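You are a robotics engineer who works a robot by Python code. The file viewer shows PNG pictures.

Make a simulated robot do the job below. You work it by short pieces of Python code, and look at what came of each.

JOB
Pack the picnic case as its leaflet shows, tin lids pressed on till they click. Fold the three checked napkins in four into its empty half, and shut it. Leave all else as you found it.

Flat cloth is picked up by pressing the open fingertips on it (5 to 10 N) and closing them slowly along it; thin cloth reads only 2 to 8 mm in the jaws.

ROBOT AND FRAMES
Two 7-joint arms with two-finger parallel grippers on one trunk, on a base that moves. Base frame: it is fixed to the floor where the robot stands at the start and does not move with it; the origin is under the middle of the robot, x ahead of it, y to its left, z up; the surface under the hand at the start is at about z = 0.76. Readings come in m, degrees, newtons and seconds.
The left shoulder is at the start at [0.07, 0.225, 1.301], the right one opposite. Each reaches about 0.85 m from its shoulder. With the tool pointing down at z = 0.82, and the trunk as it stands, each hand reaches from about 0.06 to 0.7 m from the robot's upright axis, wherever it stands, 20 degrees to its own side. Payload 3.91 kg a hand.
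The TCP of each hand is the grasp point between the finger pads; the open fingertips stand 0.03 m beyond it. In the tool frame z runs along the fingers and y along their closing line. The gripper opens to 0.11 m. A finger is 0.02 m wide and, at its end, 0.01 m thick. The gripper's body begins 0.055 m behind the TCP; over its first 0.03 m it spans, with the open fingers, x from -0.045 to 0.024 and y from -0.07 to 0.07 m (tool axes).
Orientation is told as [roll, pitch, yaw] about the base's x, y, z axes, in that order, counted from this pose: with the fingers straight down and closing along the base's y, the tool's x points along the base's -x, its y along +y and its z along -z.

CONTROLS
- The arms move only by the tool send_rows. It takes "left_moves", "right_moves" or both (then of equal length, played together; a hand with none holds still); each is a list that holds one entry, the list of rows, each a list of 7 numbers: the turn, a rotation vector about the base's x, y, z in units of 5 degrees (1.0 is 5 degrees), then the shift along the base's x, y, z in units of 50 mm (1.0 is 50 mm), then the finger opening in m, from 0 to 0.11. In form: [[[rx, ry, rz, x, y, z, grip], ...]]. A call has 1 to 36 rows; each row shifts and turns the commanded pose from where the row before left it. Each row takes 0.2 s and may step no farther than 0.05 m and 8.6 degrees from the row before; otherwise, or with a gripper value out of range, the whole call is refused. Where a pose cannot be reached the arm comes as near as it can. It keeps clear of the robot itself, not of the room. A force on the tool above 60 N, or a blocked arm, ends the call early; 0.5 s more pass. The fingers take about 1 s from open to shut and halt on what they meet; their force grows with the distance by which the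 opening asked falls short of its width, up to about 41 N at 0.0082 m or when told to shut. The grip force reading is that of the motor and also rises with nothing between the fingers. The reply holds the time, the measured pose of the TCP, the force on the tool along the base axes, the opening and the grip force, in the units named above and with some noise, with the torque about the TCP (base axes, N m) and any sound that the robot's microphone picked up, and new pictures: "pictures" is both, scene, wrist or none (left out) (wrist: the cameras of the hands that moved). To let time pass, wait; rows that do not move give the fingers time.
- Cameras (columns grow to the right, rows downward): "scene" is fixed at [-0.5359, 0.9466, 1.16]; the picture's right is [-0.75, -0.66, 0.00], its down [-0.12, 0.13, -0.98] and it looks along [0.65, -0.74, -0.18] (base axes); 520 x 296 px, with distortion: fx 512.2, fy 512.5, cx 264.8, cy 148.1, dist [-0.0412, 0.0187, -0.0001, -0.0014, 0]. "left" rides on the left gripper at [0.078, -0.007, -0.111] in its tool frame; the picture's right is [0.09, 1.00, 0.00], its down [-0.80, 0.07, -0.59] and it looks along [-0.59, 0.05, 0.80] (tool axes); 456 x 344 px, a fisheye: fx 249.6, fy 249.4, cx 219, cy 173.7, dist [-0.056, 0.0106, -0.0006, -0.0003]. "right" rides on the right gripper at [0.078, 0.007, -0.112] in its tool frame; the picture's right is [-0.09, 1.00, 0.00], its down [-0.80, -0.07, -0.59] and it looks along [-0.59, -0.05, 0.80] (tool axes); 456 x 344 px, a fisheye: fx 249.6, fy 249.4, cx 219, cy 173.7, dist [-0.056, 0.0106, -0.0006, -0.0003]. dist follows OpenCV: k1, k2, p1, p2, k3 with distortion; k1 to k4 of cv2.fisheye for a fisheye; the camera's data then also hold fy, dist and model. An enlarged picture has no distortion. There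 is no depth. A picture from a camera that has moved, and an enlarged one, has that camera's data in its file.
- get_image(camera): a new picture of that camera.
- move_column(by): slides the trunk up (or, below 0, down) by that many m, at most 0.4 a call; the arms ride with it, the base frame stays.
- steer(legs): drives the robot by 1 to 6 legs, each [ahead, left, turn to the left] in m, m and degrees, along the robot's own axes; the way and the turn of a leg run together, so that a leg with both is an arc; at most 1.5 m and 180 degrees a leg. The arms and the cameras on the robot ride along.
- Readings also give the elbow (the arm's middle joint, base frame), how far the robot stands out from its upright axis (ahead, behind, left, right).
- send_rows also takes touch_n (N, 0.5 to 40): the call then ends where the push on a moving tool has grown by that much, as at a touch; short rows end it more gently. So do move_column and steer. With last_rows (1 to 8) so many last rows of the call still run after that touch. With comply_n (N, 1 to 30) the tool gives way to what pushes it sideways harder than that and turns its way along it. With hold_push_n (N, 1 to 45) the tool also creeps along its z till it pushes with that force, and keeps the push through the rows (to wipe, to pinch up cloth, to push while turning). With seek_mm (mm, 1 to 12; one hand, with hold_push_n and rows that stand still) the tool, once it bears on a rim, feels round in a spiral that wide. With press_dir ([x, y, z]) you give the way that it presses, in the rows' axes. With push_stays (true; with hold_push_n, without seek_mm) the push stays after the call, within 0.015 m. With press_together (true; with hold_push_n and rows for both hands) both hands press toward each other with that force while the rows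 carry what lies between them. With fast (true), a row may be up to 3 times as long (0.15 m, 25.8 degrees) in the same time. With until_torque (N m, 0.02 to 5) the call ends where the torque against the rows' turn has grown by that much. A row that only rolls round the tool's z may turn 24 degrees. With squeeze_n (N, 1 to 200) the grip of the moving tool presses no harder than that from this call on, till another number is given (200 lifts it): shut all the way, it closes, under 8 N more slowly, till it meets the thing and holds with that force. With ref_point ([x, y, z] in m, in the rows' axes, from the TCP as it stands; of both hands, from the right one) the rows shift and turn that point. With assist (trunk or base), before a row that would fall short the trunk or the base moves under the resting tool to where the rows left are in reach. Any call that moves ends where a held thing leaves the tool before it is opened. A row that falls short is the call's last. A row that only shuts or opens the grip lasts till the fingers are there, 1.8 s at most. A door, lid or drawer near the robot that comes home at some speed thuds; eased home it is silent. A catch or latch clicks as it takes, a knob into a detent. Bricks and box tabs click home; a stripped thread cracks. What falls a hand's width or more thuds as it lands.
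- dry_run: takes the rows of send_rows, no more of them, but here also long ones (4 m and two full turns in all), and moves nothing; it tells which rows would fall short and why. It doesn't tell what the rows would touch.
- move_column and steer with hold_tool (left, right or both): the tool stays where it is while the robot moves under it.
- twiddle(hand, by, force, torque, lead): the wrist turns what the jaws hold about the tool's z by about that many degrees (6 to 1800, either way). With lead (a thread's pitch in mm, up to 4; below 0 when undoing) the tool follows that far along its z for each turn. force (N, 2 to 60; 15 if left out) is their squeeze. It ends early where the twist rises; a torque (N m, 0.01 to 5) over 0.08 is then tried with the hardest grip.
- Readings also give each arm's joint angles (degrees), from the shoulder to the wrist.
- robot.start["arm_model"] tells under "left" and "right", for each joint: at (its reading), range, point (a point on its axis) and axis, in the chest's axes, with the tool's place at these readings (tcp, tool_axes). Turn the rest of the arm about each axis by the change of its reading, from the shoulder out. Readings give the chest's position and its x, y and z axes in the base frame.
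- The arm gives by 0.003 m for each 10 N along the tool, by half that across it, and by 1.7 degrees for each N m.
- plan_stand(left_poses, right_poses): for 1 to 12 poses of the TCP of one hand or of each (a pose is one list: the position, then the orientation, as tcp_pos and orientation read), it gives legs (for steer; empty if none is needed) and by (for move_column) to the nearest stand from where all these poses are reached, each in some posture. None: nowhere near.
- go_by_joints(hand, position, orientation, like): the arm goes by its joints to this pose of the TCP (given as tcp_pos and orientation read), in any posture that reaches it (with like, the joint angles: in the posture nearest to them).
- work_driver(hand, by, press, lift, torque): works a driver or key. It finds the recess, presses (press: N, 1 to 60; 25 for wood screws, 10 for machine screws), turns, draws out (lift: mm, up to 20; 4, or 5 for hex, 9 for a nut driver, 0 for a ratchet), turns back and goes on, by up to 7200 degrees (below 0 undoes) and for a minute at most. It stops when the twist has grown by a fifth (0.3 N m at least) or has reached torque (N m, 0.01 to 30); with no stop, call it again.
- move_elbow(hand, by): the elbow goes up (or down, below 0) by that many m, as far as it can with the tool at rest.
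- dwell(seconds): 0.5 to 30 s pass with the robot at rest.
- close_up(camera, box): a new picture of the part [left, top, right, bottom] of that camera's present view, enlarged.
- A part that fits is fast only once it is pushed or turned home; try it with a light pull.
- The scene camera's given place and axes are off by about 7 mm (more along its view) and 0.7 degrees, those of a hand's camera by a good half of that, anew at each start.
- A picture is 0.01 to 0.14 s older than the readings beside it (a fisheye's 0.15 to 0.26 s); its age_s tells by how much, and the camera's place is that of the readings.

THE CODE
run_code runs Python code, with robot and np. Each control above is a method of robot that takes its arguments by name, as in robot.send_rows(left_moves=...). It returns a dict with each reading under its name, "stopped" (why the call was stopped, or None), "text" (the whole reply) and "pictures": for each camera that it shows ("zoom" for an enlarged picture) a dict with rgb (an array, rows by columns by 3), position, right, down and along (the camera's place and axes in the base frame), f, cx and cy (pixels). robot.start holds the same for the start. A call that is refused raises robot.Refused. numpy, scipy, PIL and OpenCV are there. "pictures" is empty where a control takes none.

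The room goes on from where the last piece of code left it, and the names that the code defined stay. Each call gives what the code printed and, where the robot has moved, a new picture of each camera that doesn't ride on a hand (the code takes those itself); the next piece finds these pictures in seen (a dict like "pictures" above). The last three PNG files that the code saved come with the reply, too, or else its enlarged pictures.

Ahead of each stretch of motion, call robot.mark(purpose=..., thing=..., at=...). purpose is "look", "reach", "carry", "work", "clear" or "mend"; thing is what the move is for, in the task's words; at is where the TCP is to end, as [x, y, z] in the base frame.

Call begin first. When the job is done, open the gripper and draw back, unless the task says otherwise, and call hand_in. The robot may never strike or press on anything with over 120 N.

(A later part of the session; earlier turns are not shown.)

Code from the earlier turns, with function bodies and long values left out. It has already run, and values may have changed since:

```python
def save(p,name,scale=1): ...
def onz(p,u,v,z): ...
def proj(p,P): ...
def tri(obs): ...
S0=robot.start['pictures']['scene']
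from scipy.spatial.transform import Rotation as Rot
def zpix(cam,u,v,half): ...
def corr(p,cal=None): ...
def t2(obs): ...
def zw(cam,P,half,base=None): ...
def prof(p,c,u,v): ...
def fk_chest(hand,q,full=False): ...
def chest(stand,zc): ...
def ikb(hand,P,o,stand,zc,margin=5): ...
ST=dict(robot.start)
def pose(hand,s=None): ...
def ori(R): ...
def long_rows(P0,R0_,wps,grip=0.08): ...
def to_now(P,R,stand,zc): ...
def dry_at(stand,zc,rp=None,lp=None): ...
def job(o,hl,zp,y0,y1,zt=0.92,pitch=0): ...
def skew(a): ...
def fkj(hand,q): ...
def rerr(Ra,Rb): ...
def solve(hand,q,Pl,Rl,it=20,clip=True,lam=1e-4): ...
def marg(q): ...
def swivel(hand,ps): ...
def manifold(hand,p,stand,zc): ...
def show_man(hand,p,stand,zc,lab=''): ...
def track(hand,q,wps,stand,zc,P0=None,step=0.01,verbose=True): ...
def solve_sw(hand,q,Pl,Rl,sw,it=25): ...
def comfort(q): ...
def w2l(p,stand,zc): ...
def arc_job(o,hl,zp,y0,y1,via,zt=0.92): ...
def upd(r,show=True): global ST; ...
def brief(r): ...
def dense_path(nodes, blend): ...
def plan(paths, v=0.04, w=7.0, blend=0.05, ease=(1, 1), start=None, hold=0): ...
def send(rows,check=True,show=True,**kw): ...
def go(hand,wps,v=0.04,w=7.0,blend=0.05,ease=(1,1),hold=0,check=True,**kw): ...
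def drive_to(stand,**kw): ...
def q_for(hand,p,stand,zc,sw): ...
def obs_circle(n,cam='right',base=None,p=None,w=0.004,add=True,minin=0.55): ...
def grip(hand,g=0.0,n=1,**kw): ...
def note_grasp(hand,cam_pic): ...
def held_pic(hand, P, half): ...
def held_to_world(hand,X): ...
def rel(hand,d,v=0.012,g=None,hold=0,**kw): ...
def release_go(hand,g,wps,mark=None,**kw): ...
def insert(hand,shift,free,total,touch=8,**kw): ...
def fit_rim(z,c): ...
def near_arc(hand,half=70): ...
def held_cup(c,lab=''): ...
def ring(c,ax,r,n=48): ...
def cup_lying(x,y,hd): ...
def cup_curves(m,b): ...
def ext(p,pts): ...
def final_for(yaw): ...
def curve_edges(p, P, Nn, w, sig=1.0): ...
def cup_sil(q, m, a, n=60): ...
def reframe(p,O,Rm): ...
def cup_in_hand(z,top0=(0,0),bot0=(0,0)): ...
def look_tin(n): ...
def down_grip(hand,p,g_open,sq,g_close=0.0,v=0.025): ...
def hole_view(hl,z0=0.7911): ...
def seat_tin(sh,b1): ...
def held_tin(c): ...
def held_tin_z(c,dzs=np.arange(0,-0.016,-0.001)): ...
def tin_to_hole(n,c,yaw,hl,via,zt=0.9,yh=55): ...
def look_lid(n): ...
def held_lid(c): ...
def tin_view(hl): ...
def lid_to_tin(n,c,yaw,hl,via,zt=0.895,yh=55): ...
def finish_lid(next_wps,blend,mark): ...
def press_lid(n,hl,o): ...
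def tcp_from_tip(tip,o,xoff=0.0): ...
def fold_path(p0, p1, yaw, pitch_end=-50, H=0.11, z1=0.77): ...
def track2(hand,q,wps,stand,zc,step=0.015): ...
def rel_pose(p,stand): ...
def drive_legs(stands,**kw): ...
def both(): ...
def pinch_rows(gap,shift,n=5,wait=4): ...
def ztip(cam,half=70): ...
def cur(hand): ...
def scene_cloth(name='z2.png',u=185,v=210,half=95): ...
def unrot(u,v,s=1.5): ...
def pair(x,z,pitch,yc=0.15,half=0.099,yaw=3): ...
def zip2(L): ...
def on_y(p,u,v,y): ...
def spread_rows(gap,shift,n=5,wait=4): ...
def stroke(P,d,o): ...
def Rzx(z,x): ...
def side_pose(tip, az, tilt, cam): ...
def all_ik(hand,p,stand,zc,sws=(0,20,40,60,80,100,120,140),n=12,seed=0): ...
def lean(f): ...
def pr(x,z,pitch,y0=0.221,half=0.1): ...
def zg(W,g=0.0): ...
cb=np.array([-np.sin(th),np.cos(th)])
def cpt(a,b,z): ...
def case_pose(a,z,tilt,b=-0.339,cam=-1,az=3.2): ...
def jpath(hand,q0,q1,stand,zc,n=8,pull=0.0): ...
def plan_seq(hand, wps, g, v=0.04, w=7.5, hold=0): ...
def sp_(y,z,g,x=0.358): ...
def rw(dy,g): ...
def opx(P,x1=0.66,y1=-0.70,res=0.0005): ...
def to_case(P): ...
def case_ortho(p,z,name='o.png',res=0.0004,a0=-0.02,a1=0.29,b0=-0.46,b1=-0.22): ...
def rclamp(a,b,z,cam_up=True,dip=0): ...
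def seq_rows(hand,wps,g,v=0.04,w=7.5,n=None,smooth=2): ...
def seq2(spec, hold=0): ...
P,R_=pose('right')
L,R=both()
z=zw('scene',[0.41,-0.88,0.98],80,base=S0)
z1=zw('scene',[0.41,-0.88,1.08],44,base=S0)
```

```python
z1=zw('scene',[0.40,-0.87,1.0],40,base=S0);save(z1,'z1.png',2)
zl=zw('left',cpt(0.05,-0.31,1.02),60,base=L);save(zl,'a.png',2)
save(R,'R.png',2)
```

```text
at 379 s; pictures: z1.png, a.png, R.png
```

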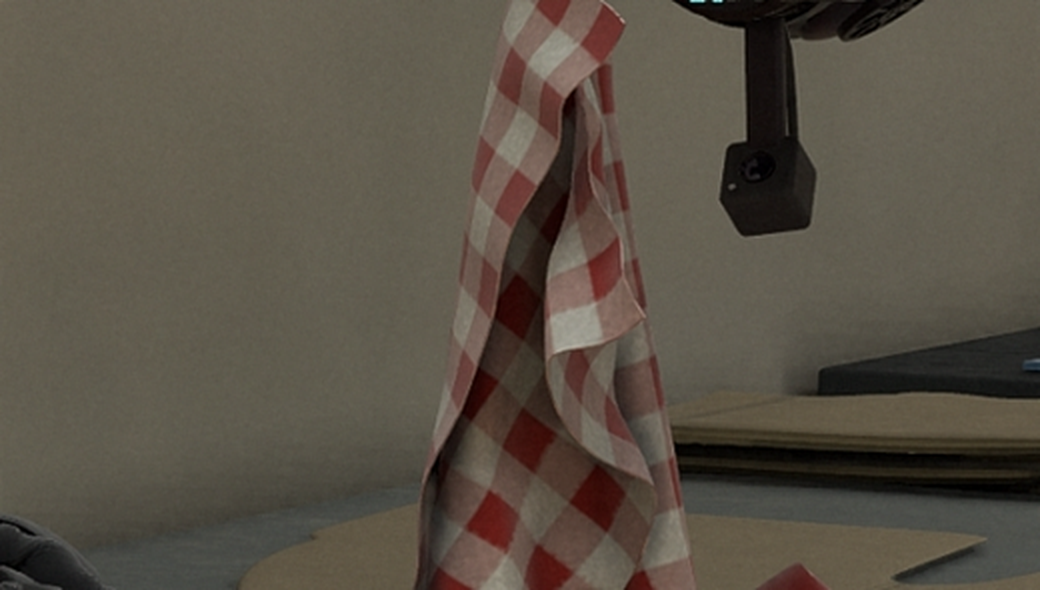

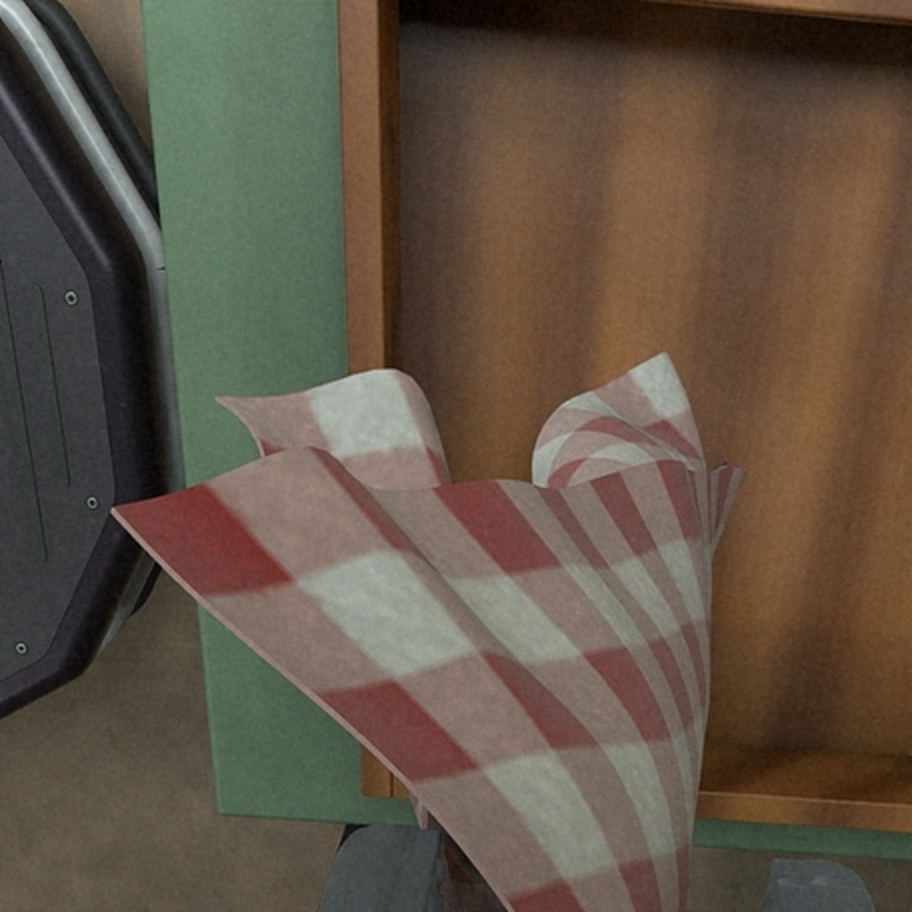

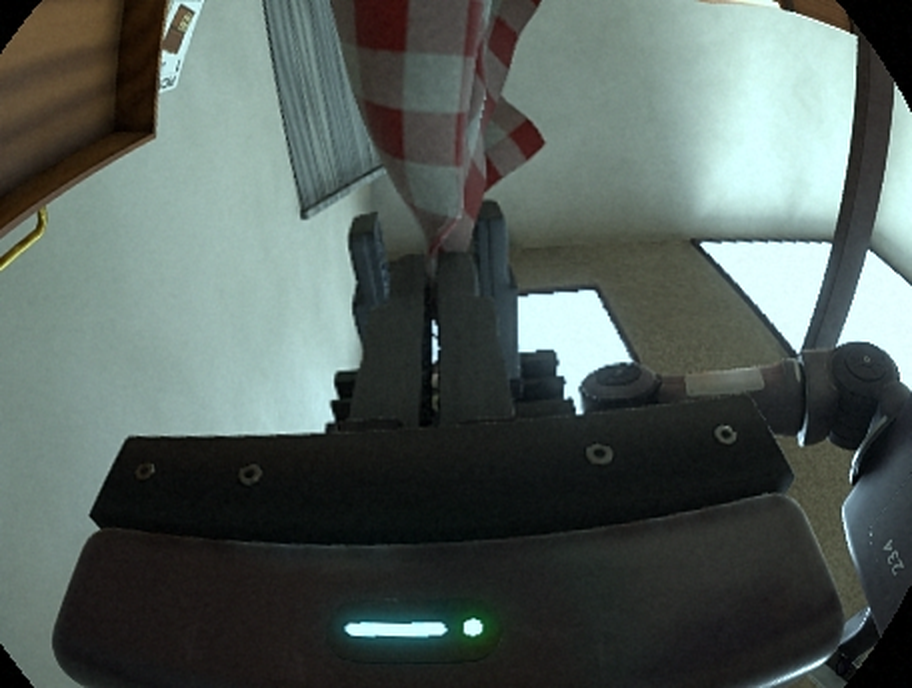

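```python
z2=zw('scene',cpt(0.05,-0.30,1.07),30,base=S0);save(z2,'z2.png',2)
zr=zw('right',cpt(0.045,-0.30,1.06),45,base=R);save(zr,'R.png',2)
for a_,b_ in[((113,510),(626,20)),((218,400),(645,315)),((400,372),(550,352))]:
    P,e=t2([(zl,*a_),(z1,*b_)]);print(to_case(P),e)
```

```text
[ 0.016 -0.293  1.086] [0.0005 0.0005]
[ 0.008 -0.298  1.001] [0.0005 0.0005]
[ 0.034 -0.294  0.989] [0.0001 0.0001]
at 379 s; pictures: z2.png, R.png
```

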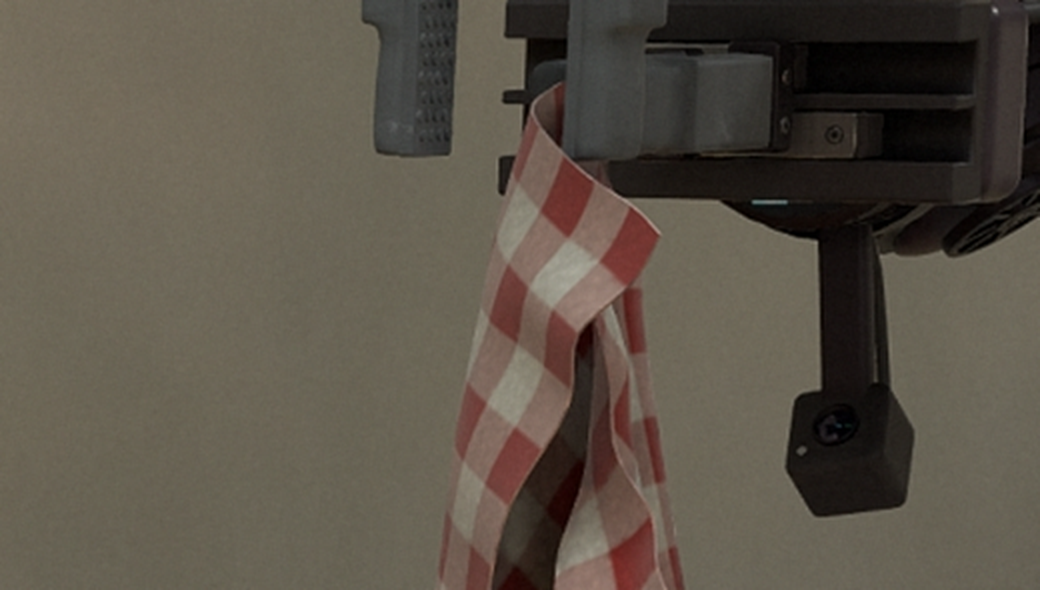

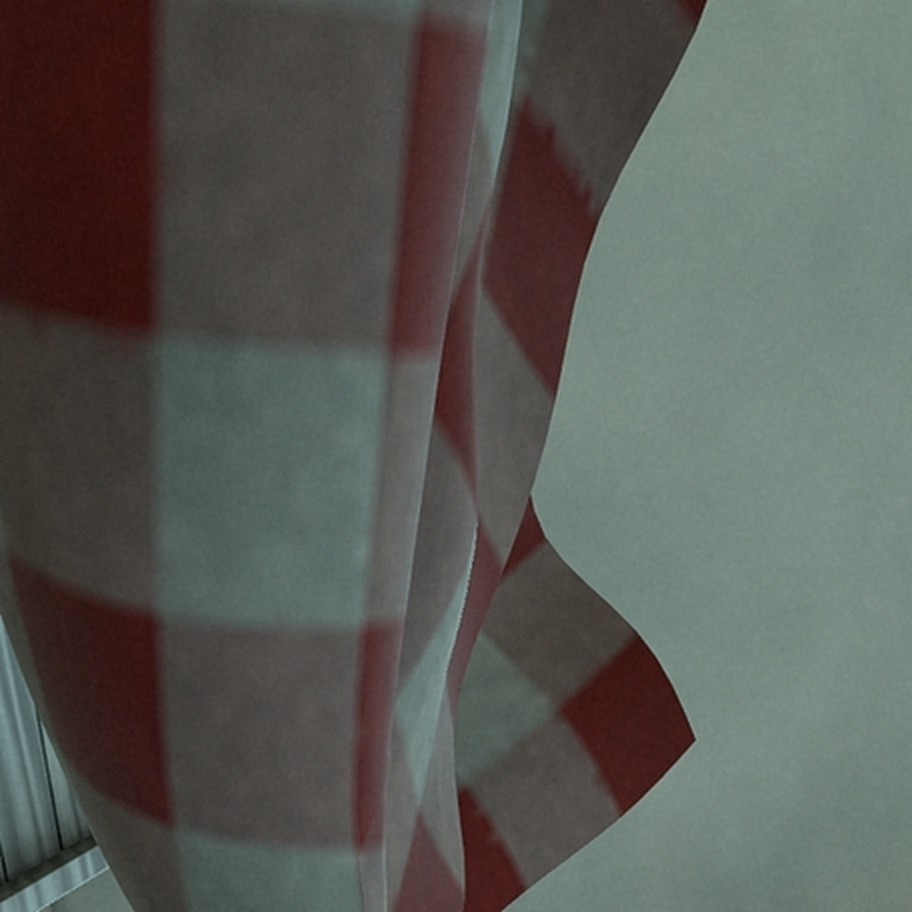

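```python
pts={'c':((661,236),(113,510),(695,740)),'t1':((628,202),(200,594),(620,816)),'t2':((596,180),(320,696),(527,892)),'s1':((627,287),(213,483),(640,636)),'s2':((578,332),(322,448),(546,540)),'i':((600,260),(293,581),(562,712))}
Q={}
for k,(a_,b_,c_) in pts.items():
    P,e=t2([(z2,*a_),(zl,*b_),(zr,*c_)]);Q[k]=P;print(k,np.round(P,4),to_case(P),np.round(e,4))
et=Q['t2']-Q['c'];et/=np.linalg.norm(et);es=Q['s2']-Q['c'];es/=np.linalg.norm(es);nn=np.cross(et,es);nn/=np.linalg.norm(nn)
print('top dir',et,'side dir',es,'normal',nn)
```

```text
c [ 0.3545 -0.8356  1.0841] [ 0.015 -0.293  1.084] [0.0002 0.0003 0.0001]
t1 [ 0.3646 -0.8406  1.0906] [ 0.025 -0.299  1.091] [0.0006 0.0003 0.0007]
t2 [ 0.377  -0.8485  1.0951] [ 0.037 -0.307  1.095] [0.0004 0.0008 0.0005]
s1 [ 0.3615 -0.8348  1.0727] [ 0.023 -0.292  1.073] [0.0005 0.001  0.0007]
s2 [ 0.3715 -0.832   1.0627] [ 0.033 -0.29   1.063] [0.0007 0.0012 0.0008]
i [ 0.3717 -0.8423  1.0781] [ 0.032 -0.301  1.078] [0.0003 0.0004 0.0005]
top dir [ 0.7998 -0.4563  0.3899] side dir [ 0.6181  0.1292 -0.7754] normal [0.3062 0.8689 0.3889]
at 379 s; pictures: none, as the robot has not moved
```

```python
RB=Rzx(es,-et);xb=-RB[:,0]
def gp(c,R,d,s): return list(c-R[:,0]*s+R[:,2]*d-R[:,2]*0.03)+list(ori(R))
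g_pre=gp(Q['c'],RB,-0.018,0.012);g_in=gp(Q['c'],RB,0.025,0.012)
cl=cur('left');print(np.round(g_pre,3),np.round(g_in,3))
up=[cl[0]-0.004,cl[1]+0.012,cl[2]+0.022]+cl[3:]
st=ST['robot x, y, heading'];zc=ST['chest position'][2]
print(track2('left',np.array(ST['left_joint angles']),[up,g_pre,g_in],st,zc))
rows=seq_rows('left',[up,g_pre],0.04,v=0.02,w=7)+[[0,0,0,0,0,0,0.04]]*2
robot.mark(purpose='mend',thing='red napkin',at=[float(v) for v in g_in[:3]])
r=send({'left':rows})
a=ztip('left',80);save(a,'a.png',1.5)
z2=zw('scene',cpt(0.04,-0.30,1.07),45,base=S0);save(z2,'z2.png',2)
```

```text
[  0.333  -0.848   1.127  26.633 -29.839 -33.423] [  0.36   -0.842   1.094  26.633 -29.839 -33.423]
(array([ 100.0178,   37.5559, -110.7564,  121.9643,  -74.8636,  -39.8039,
        144.0095]), 0, 1, (1, np.int64(5)), 25)
t=382.8 stop=None
  left: [0.3353, -0.8469, 1.1288] [26.8, -30.2, -32.7] F[0.1, 0.6, -1.4] T[0.04, -0.27, -0.05] open 0.0403 gf 0.1 q[115, 33, -118, 131, -76, -32, 157]
  right: [0.4105, -0.9317, 1.1095] [47.8, -89.8, 46.3] F[-1.3, -0.6, 0.3] T[-0.14, 0.38, -0.01] open 0.0021 gf 40.8 q[57, 34, -81, 80, -11, 44, 54] base [-0.1181, -1.0147, 3.1] zc 1.3602 ["left joints allow a turn about the tool's z of: [340.0, -10.0]", 'stops so far: 1']
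at 383 s; pictures: scene, a.png, z2.png
```

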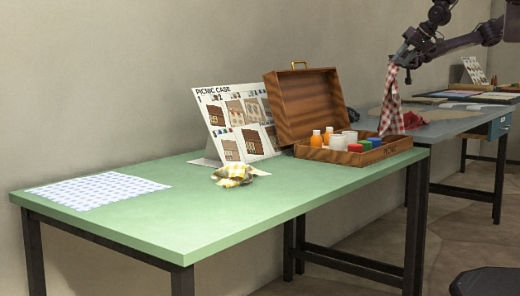

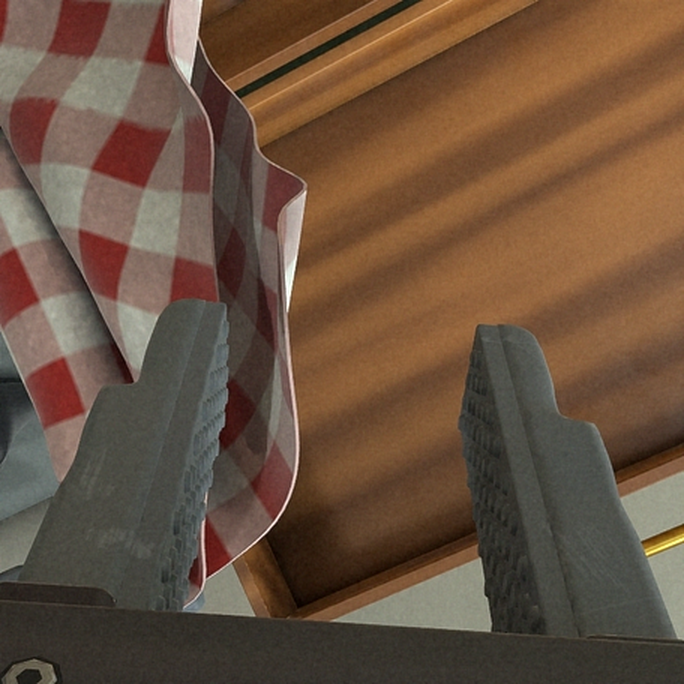

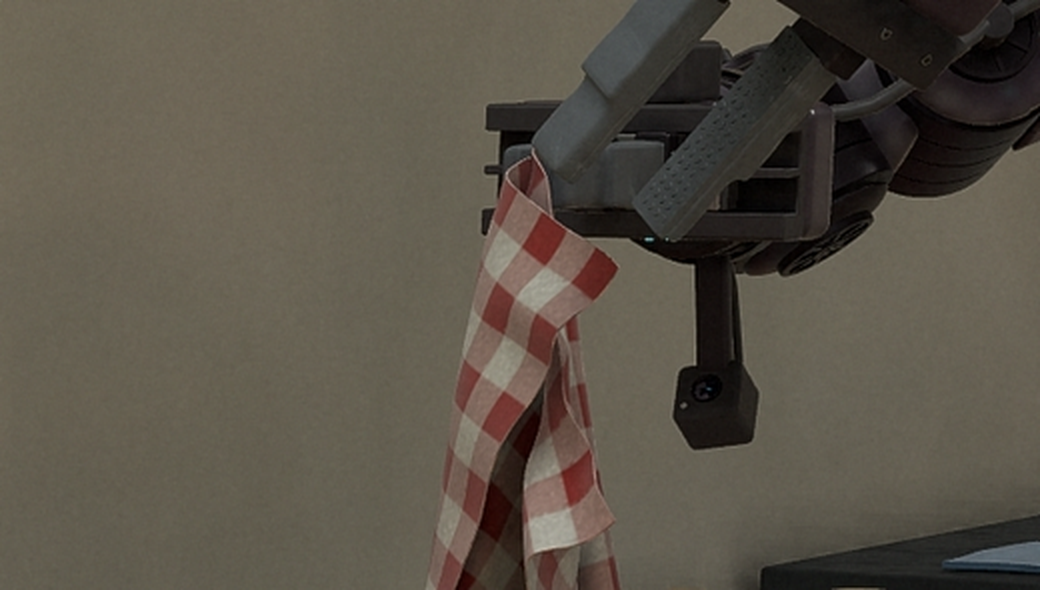

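```python
r=send({'left':seq_rows('left',[g_in],0.04,v=0.015)})
r=grip('left',0.0,n=2)
a=ztip('left',70);save(a,'a.png',1.5)
z2=zw('scene',cpt(0.04,-0.30,1.07),45,base=S0);save(z2,'z2.png',2)
```

```text
t=384.5 stop=None
  left: [0.3601, -0.8426, 1.0932] [26.8, -30.1, -33.1] F[0.3, -0.6, -0.1] T[0.02, 0.02, 0.04] open 0.0403 gf 0.0 q[109, 34, -121, 124, -69, -37, 148]
  right: [0.4105, -0.9318, 1.1095] [49.4, -89.8, 44.7] F[-1.6, -1.5, 0.4] T[-0.14, 0.37, -0.07] open 0.0021 gf 41.1 q[57, 34, -81, 80, -11, 44, 54] base [-0.1181, -1.0147, 3.1] zc 1.3602 ["left joints allow a turn about the tool's z of: [330.0, -30.0]", 'stops so far: 1']
t=385.6 stop=None
  left: [0.3601, -0.8423, 1.0936] [26.8, -30.0, -33.1] F[0.3, -0.7, 0.0] T[0.03, 0.0, 0.03] open 0.0018 gf 40.8 q[110, 34, -121, 124, -69, -37, 148]
  right: [0.4105, -0.9317, 1.1095] [48.6, -89.8, 45.5] F[-1.7, -1.3, 0.4] T[-0.15, 0.37, -0.07] open 0.0021 gf 41.6 q[57, 34, -81, 80, -11, 44, 54] base [-0.1181, -1.0147, 3.1] zc 1.3601 ["left joints allow a turn about the tool's z of: [330.0, -30.0]", 'stops so far: 1']
at 386 s; pictures: scene, a.png, z2.png
```

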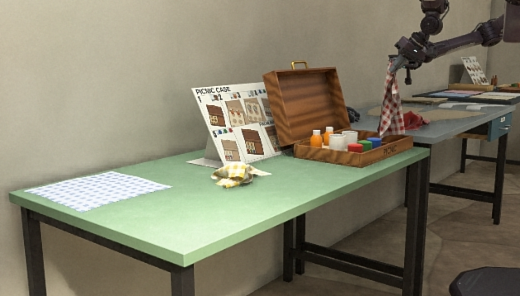

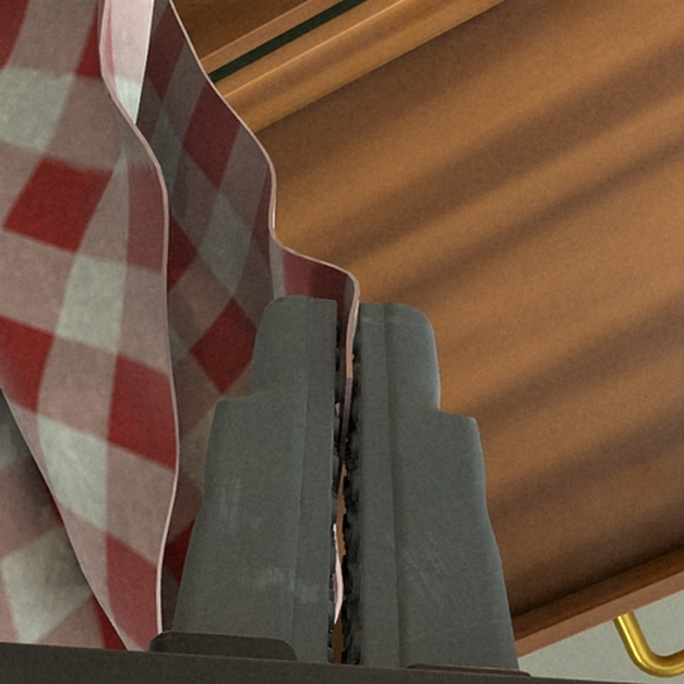

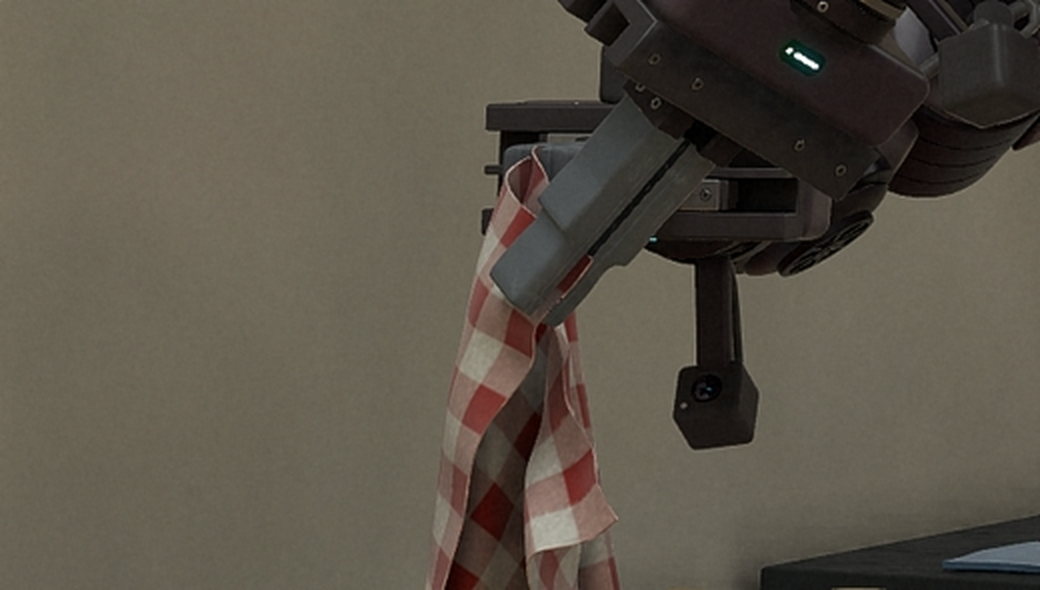

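```python
robot.mark(purpose='mend',thing='red napkin',at=[0.31,0.33,1.17])
r=upd(robot.move_column(by=0.078))
r=drive_to((-0.17,0.19,3.0))
z=zw('scene',[0.33,0.29,1.02],150,base=S0);save(z,'z.png',2)
```

```text
t=387.7 stop=None
  left: [0.3606, -0.842, 1.171] [26.8, -30.0, -33.1] F[0.2, -0.5, 0.6] T[0.0, 0.01, 0.1] open 0.0018 gf 41.4 q[110, 34, -122, 124, -68, -37, 148]
  right: [0.411, -0.9317, 1.187] [53.9, -89.7, 40.2] F[-2.0, -0.5, 1.0] T[-0.34, 0.21, -0.05] open 0.0021 gf 41.1 q[57, 34, -81, 80, -11, 44, 54] base [-0.1181, -1.0147, 3.1] zc 1.4386 ['stops so far: 1']
t=394.7 stop=None
  left: [0.2906, 0.3788, 1.1713] [26.7, -30.1, -32.3] F[0.4, 0.0, -1.0] T[0.13, -0.15, 0.08] open 0.0018 gf 40.9 q[110, 34, -122, 124, -68, -36, 149]
  right: [0.3421, 0.2902, 1.1873] [35.9, -89.7, 59.0] F[-1.7, 0.5, 0.7] T[-0.24, 0.37, -0.06] open 0.0021 gf 40.9 q[57, 34, -81, 80, -11, 44, 54] base [-0.1842, 0.1967, 4.3] zc 1.4386 ['stops so far: 1']
at 396 s; pictures: scene, z.png
```

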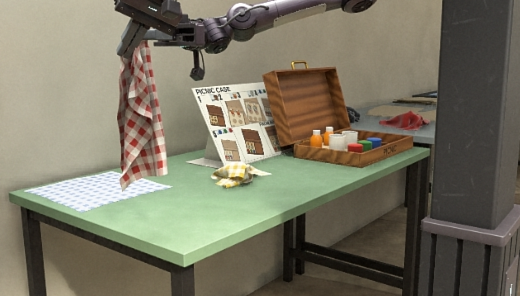

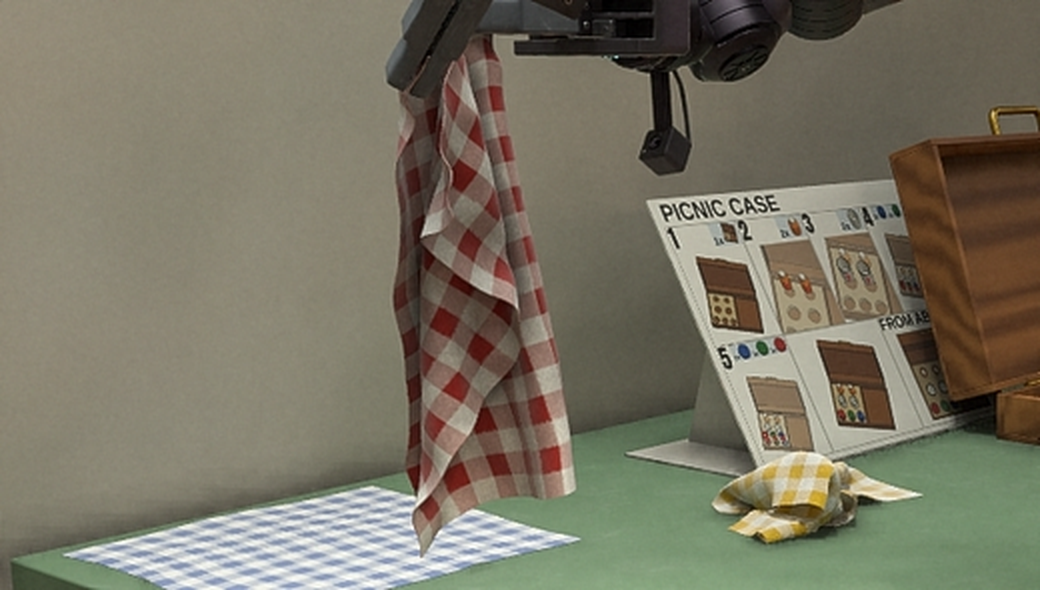

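```python
def hold_pose(tip,tilt,cam,az=3.0,toe=0.0):
    # edge grip: tool points forward/down by tilt; toe>0 turns it about the closing axis toward the right (-y)
    t=np.radians(tilt);aa=np.radians(az);zt=np.array([np.cos(aa)*np.cos(t),np.sin(aa)*np.cos(t),-np.sin(t)]);lf=np.array([-np.sin(aa),np.cos(aa),0]);k=np.radians(toe)
    R=Rzx(zt*np.cos(k)-lf*np.sin(k),cam*(lf*np.cos(k)+zt*np.sin(k)));return list(np.array(tip)-R[:,2]*0.03)+list(ori(R))
r=grip('right',0.06,n=2)
Pr,Rr=pose('right')
wr=[list(Pr-Rr[:,2]*0.06)+list(ori(Rr)),list(Pr-Rr[:,2]*0.20+[-0.04,0,-0.16])+list(ori(Rr))]
wl=[hold_pose([0.36,0.31,1.2],62,1,az=25)]
rows=seq2({'left':(wl,0.0,0.02,6),'right':(wr,0.05,0.035,7)},hold=3)
r=send(rows)
L,R=both();save(R,'R.png',2)
z=zw('scene',[0.35,0.29,0.97],150,base=S0);save(z,'z.png',2)
```

```text
t=396.8 stop=None
  left: [0.2906, 0.3764, 1.1716] [26.8, -30.0, -32.3] F[0.1, -0.3, -1.1] T[0.11, -0.16, 0.01] open 0.0018 gf 41.3 q[110, 34, -122, 124, -68, -36, 149]
  right: [0.3423, 0.2883, 1.1879] [65.7, -89.6, 29.3] F[-1.5, -0.5, -1.3] T[0.01, 0.43, -0.08] open 0.0598 gf 0.1 q[57, 34, -81, 80, -11, 44, 54] base [-0.1842, 0.1964, 4.2] zc 1.4386 ["right joints allow a turn about the tool's z of: [160.0, -270.0]", 'stops so far: 1']
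t=401.2 stop=None
  left: [0.3465, 0.304, 1.2266] [28.1, 0.0, -64.9] F[-0.2, -0.3, -0.8] T[0.02, -0.03, 0.03] open 0.0018 gf 41.2 q[116, 15, -116, 101, -74, -6, 105]
  right: [0.3192, 0.0879, 1.0281] [164.2, -89.9, -69.4] F[-2.2, -2.6, 0.2] T[-0.11, 0.35, 0.03] open 0.0499 gf 0.1 q[46, 42, -88, 58, -8, 74, 40] base [-0.1842, 0.1964, 4.2] zc 1.4382 ["left joints allow a turn about the tool's z of: [290.0, -70.0]", "right joints allow a turn about the tool's z of: [200.0, -270.0]", 'stops so far: 1']
at 402 s; pictures: scene, R.png, z.png
```

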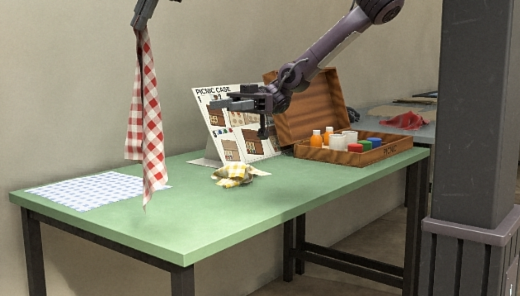

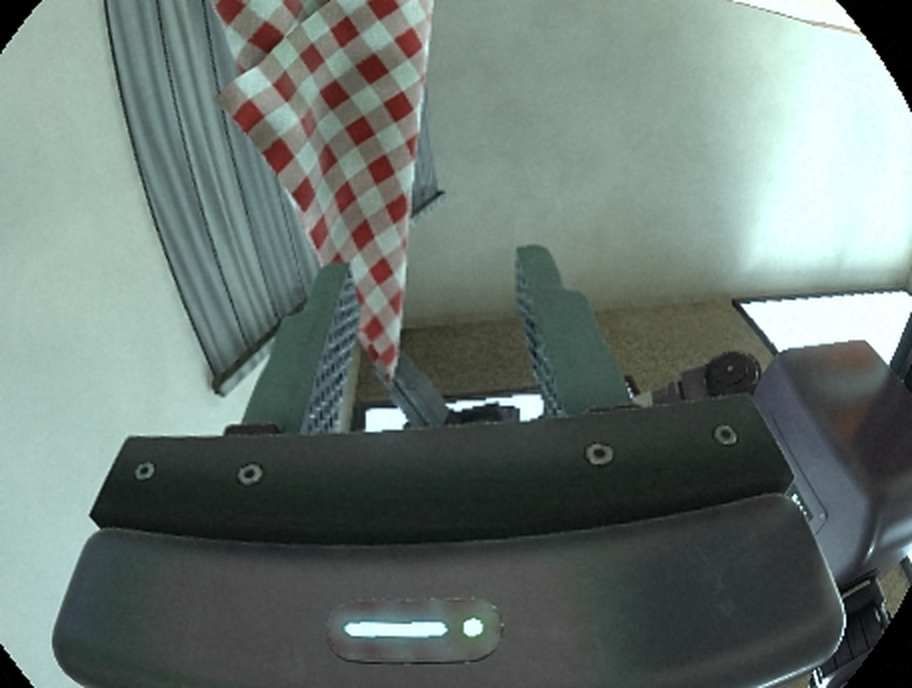

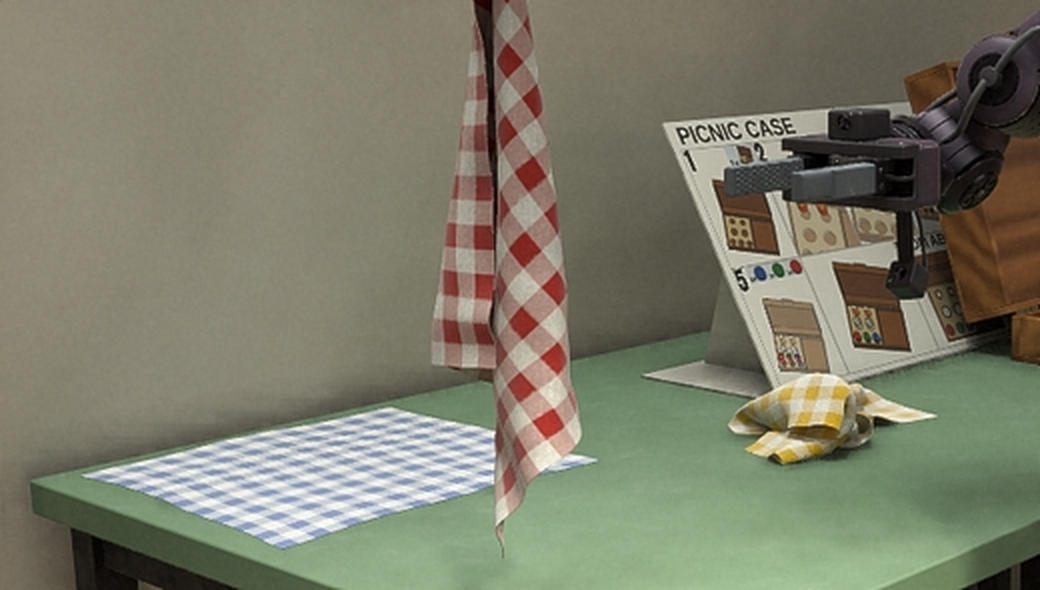

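```python
zr=zpix('right',135,55,55);save(zr,'R.png',1.5)
z2=zw('scene',[0.37,0.30,0.93],55,base=S0);save(z2,'z2.png',2)
zl=zw('left',[0.37,0.30,0.93],50,base=L);save(zl,'a.png',1.5)
print(t2([(R,219,100),(z,432,365)]))
```

```text
(array([0.4343, 0.304 , 0.9436]), array([0.0253, 0.0253]))
at 402 s; pictures: R.png, z2.png, a.png
```

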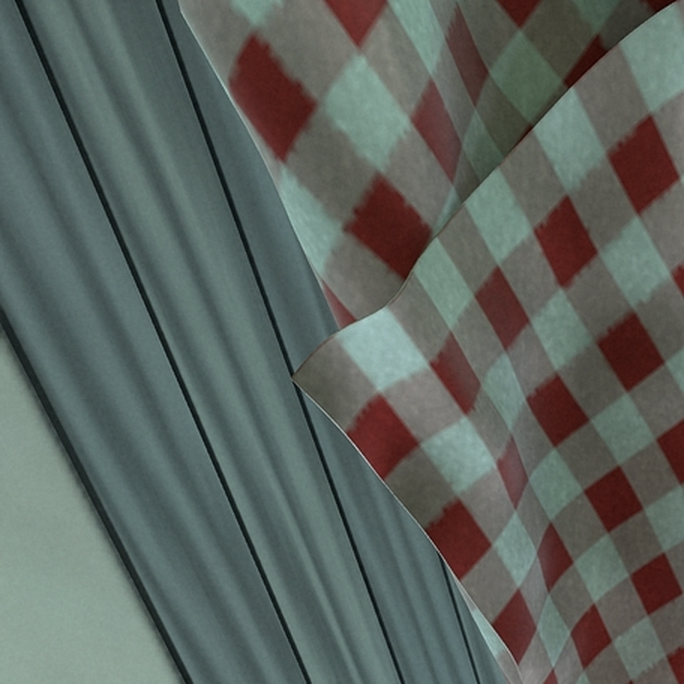

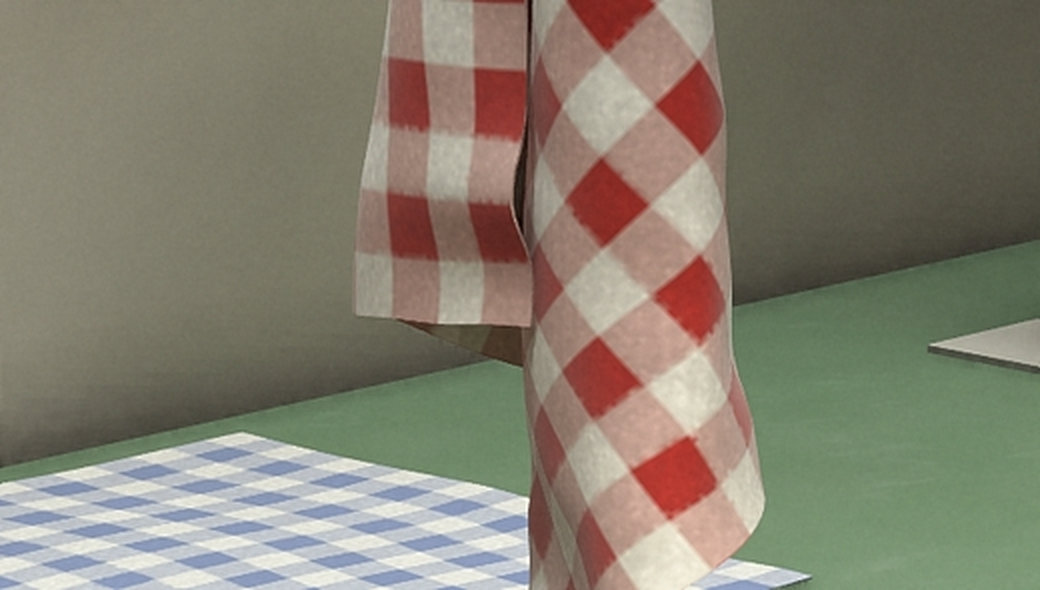

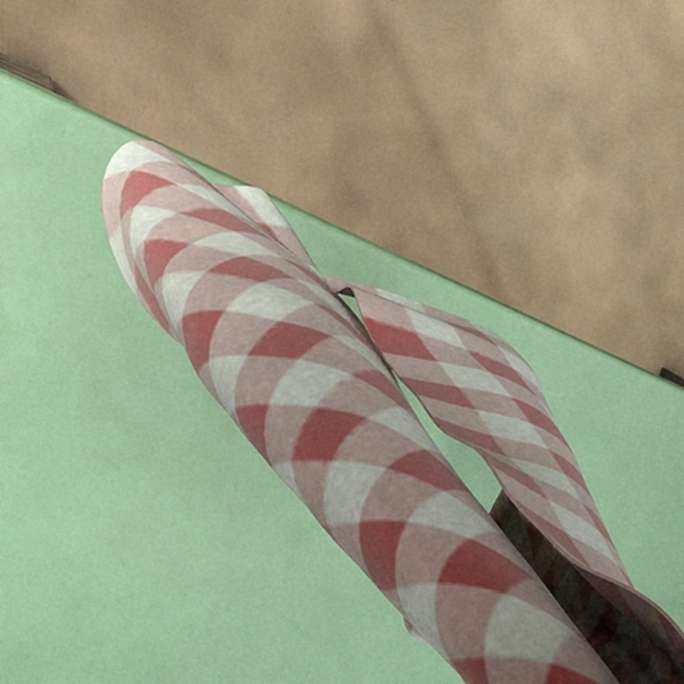

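```python
def rayz(p,u,v,s):
    q=corr(p);a=onz(q,(u+.5)/s-.5,(v+.5)/s-.5,q['position'][2]+1.0);d=np.array(a)-q['position'];d/=np.linalg.norm(d)
    return q['position'],(d if d@q['along']>0 else -d)
o_,d_=rayz(zr,292,378,1.5);Pl,Rl=pose('left');tipl=Pl+Rl[:,2]*0.012
for t in np.arange(0.14,0.34,0.02):
    X=o_+d_*t;print(round(t,2),np.round(X,3),'dist to grip',round(np.linalg.norm(X-tipl),3),'left px',np.round(proj(corr(zl),X)[0]*1.5),'scene px',np.round(proj(corr(z2),X)[0]*2))
# PnP on the corner's checks
obj=np.array([[0,0],[1,0],[2,0],[0,1],[0,2],[1,1],[2,1],[1,2]])*0.0148
img=np.array([[292,378],[345,432],[386,481],[332,335],[388,304],[381,393],[418,444],[430,363]])
from scipy.optimize import least_squares
def fitflap(obs,X0):
    # obs: list of (pic, scale, ij, uv); flat patch
    best=None
    for k in range(30):
        x0=np.r_[X0,Rot.random(random_state=k).as_rotvec()]
        def f(x):
            R=Rot.from_rotvec(x[3:]).as_matrix();out=[]
            for p,s,ij,uv in obs:
                P=x[:3]+np.array(ij)@R[:,:2].T;out.append(((proj(corr(p),P)+.5)*s-.5-np.array(uv)).ravel())
            return np.concatenate(out)
        s_=least_squares(f,x0)
        if best is None or s_.cost<best.cost: best=s_
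    return best.x[:3],Rot.from_rotvec(best.x[3:]).as_matrix(),np.sqrt(2*best.cost/len(best.fun))
print(fitflap([(zr,1.5,obj,img)],o_+d_*0.22))
```

```text
0.14 [0.369 0.112 0.957] dist to grip 0.324 left px [250. 941.] scene px [1135.   79.]
0.16 [0.376 0.131 0.958] dist to grip 0.313 left px [285. 902.] scene px [1062.   82.]
0.18 [0.383 0.15  0.959] dist to grip 0.303 left px [321. 863.] scene px [988.  85.]
0.2 [0.389 0.168 0.96 ] dist to grip 0.293 left px [357. 824.] scene px [913.  88.]
0.22 [0.396 0.187 0.961] dist to grip 0.285 left px [394. 784.] scene px [837.  91.]
0.24 [0.403 0.206 0.962] dist to grip 0.278 left px [432. 743.] scene px [760.  94.]
0.26 [0.41  0.225 0.963] dist to grip 0.273 left px [470. 701.] scene px [681.  98.]
0.28 [0.417 0.243 0.964] dist to grip 0.268 left px [509. 660.] scene px [601. 101.]
0.3 [0.424 0.262 0.964] dist to grip 0.265 left px [548. 617.] scene px [520. 104.]
0.32 [0.43  0.281 0.965] dist to grip 0.264 left px [588. 574.] scene px [437. 107.]
(array([0.4172, 0.2451, 0.9634]), array([[-0.3734, -0.8848, -0.2788],
       [ 0.2893,  0.1745, -0.9412],
       [ 0.8814, -0.4321,  0.1908]]), np.float64(3.4963866933239327))
at 402 s; pictures: none, as the robot has not moved
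```

```python
Xc,Rf,_=fitflap([(zr,1.5,obj,img)],o_+d_*0.22)
Pl,Rl=pose('left');tip0=Pl+Rl[:,2]*0.03;tip1=np.array([0.40,0.28,1.2]);Mz=Rot.from_euler('z',-85,degrees=True).as_matrix()
Xn=tip1+Mz@(Xc-tip0);e1=Mz@Rf[:,0];e2=Mz@Rf[:,1];print(Xn,e1,e2)
RA=Rzx(e2,-e1)
wl=[hold_pose(tip1,62,1,az=25-85)]
wr=[gp(Xn,RA,-0.07,0.012)]
st=ST['robot x, y, heading'];zc=ST['chest position'][2]
print(track2('left',np.array(ST['left_joint angles']),wl,st,zc),track2('right',np.array(ST['right_joint angles']),wr+[gp(Xn,RA,0.025,0.012)],st,zc))
rows=seq2({'left':(wl,0.0,0.02,6.5),'right':(wr,0.05,0.03,7)},hold=4)
r=send(rows)
L,R=both();save(R,'R.png',2)
z=zw('scene',[0.37,0.26,0.97],130,base=S0);save(z,'z.png',2)
```

```text
[0.3404 0.2167 0.9633] [0.2557 0.3972 0.8814] [ 0.0967  0.8966 -0.4321]
(array([ 116.25  ,   27.4451, -125.9458,   90.7185,  -36.4588,   21.815 ,
          8.1549]), 0, 999, 0, 16) (array([ 49.441 ,  32.7233, -88.8082,  66.4185, -16.4482,  30.9307,
        52.99  ]), 0, 56, (1, np.int64(2)), 33)
t=406.3 stop=None
  left: [0.393, 0.2931, 1.2268] [27.7, -0.3, -150.0] F[-0.8, 0.8, 0.9] T[-0.2, -0.03, 0.01] open 0.0018 gf 40.9 q[117, 29, -126, 92, -37, 22, 8]
  right: [0.3341, 0.132, 1.0176] [24.2, -61.6, 57.1] F[-0.7, -0.5, 0.7] T[-0.06, 0.2, -0.02] open 0.0499 gf 0.0 q[53, 49, -90, 80, -18, 34, 54] base [-0.1842, 0.1964, 4.2] zc 1.4384 ["left joints allow a turn about the tool's z of: [190.0, -180.0]", "right joints allow a turn about the tool's z of: [160.0, -260.0]", 'stops so far: 1']
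at 408 s; pictures: scene, R.png, z.png
```

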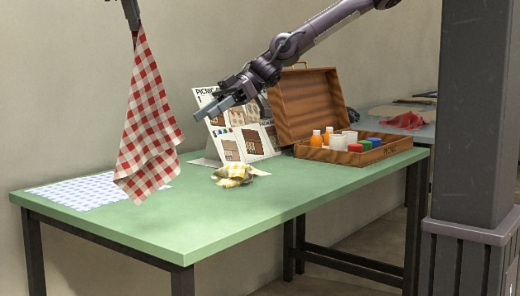

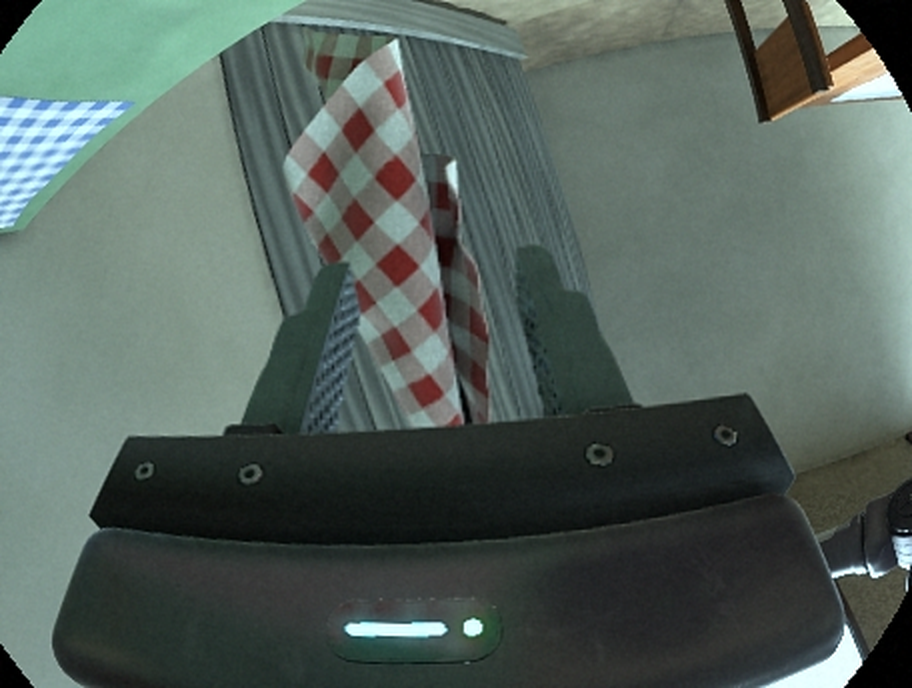

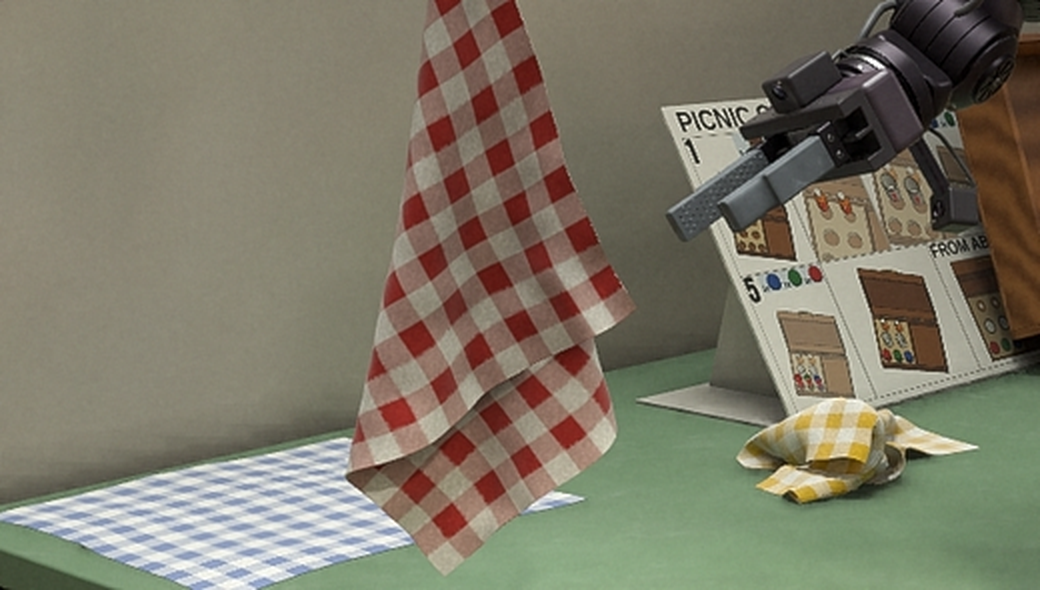

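```python
zr=zw('right',Xn,45,base=R);save(zr,'R.png',1.5)
z2=zw('scene',Xn,45,base=S0);save(z2,'z2.png',2)
zl=zw('left',Xn,45,base=L);save(zl,'a.png',1.5)
```

```text
at 408 s; pictures: R.png, z2.png, a.png
```

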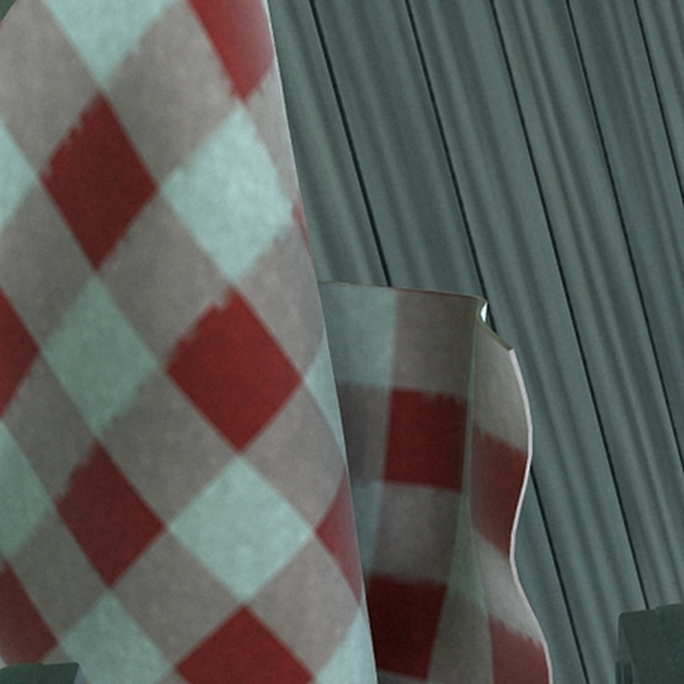

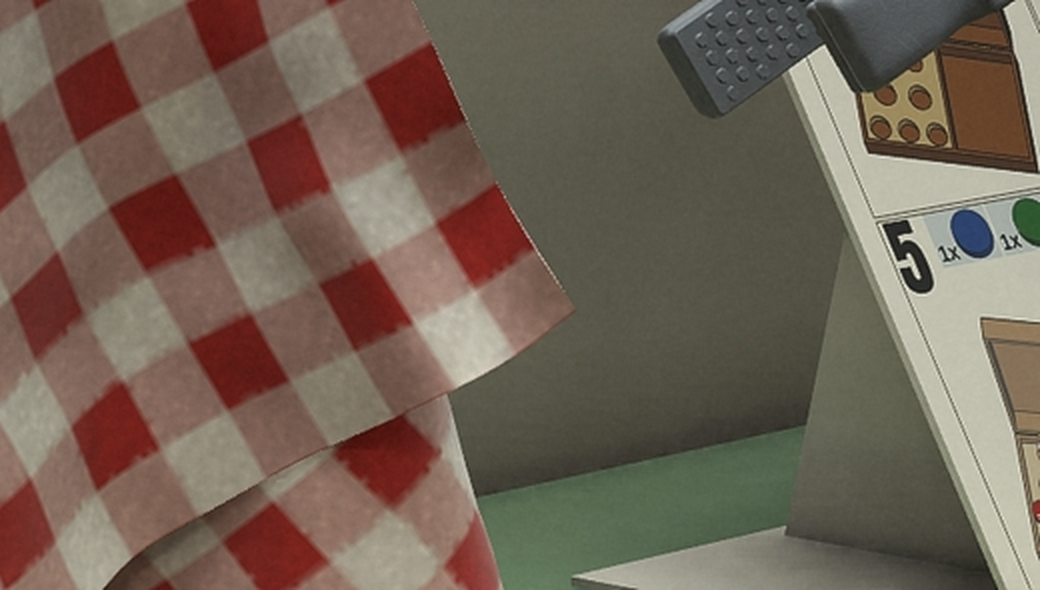

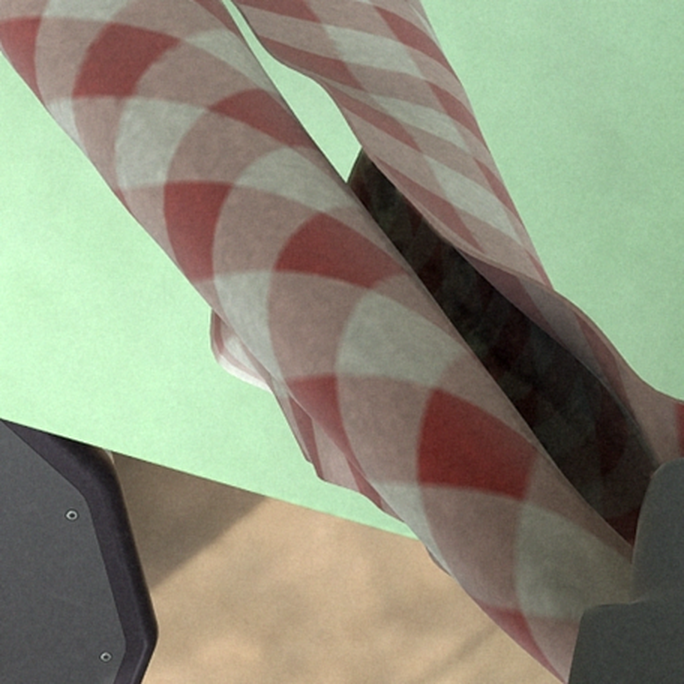

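```python
def ts(obs): return tri([(corr(p),(u+.5)/s-.5,(v+.5)/s-.5) for p,s,u,v in obs])
pts={'c':((512,350),(574,311)),'t1':((530,450),(537,249)),'t2':((512,558),(499,182)),'t3':((538,640),(467,121)),'s1':((483,315),(513,358)),'s2':((487,302),(455,389))}
Q={}
for k,(a_,b_) in pts.items():
    P,e=ts([(zr,1.5,*a_),(z2,2,*b_)]);Q[k]=P;print(k,np.round(P,4),e)
e1=Q['t3']-Q['c'];e1/=np.linalg.norm(e1);e2=Q['s2']-Q['c'];e2/=np.linalg.norm(e2);print(e1,e2,e1@e2)
RA=Rzx(e2,-e1);print(np.round(gp(Q['c'],RA,0.024,0.012),3),cur('right'))
```

```text
c [0.3198 0.2226 0.9651] [0.0004 0.0004]
t1 [0.3217 0.2294 0.9774] [0.0001 0.0001]
t2 [0.3282 0.2327 0.9901] [0.0003 0.0003]
t3 [0.3285 0.2394 1.0022] [0.0002 0.0002]
s1 [0.3236 0.2346 0.9575] [0.0005 0.0005]
s2 [0.3241 0.2483 0.9535] [0.0006 0.0006]
[0.2091 0.4052 0.89  ] [ 0.1504  0.9016 -0.4056] 0.03581576028025241
[  0.321   0.222   0.978  17.468 -64.834  61.355] [0.3341, 0.132, 1.0176, 24.2, -61.6, 57.1]
at 408 s; pictures: none, as the robot has not moved
```

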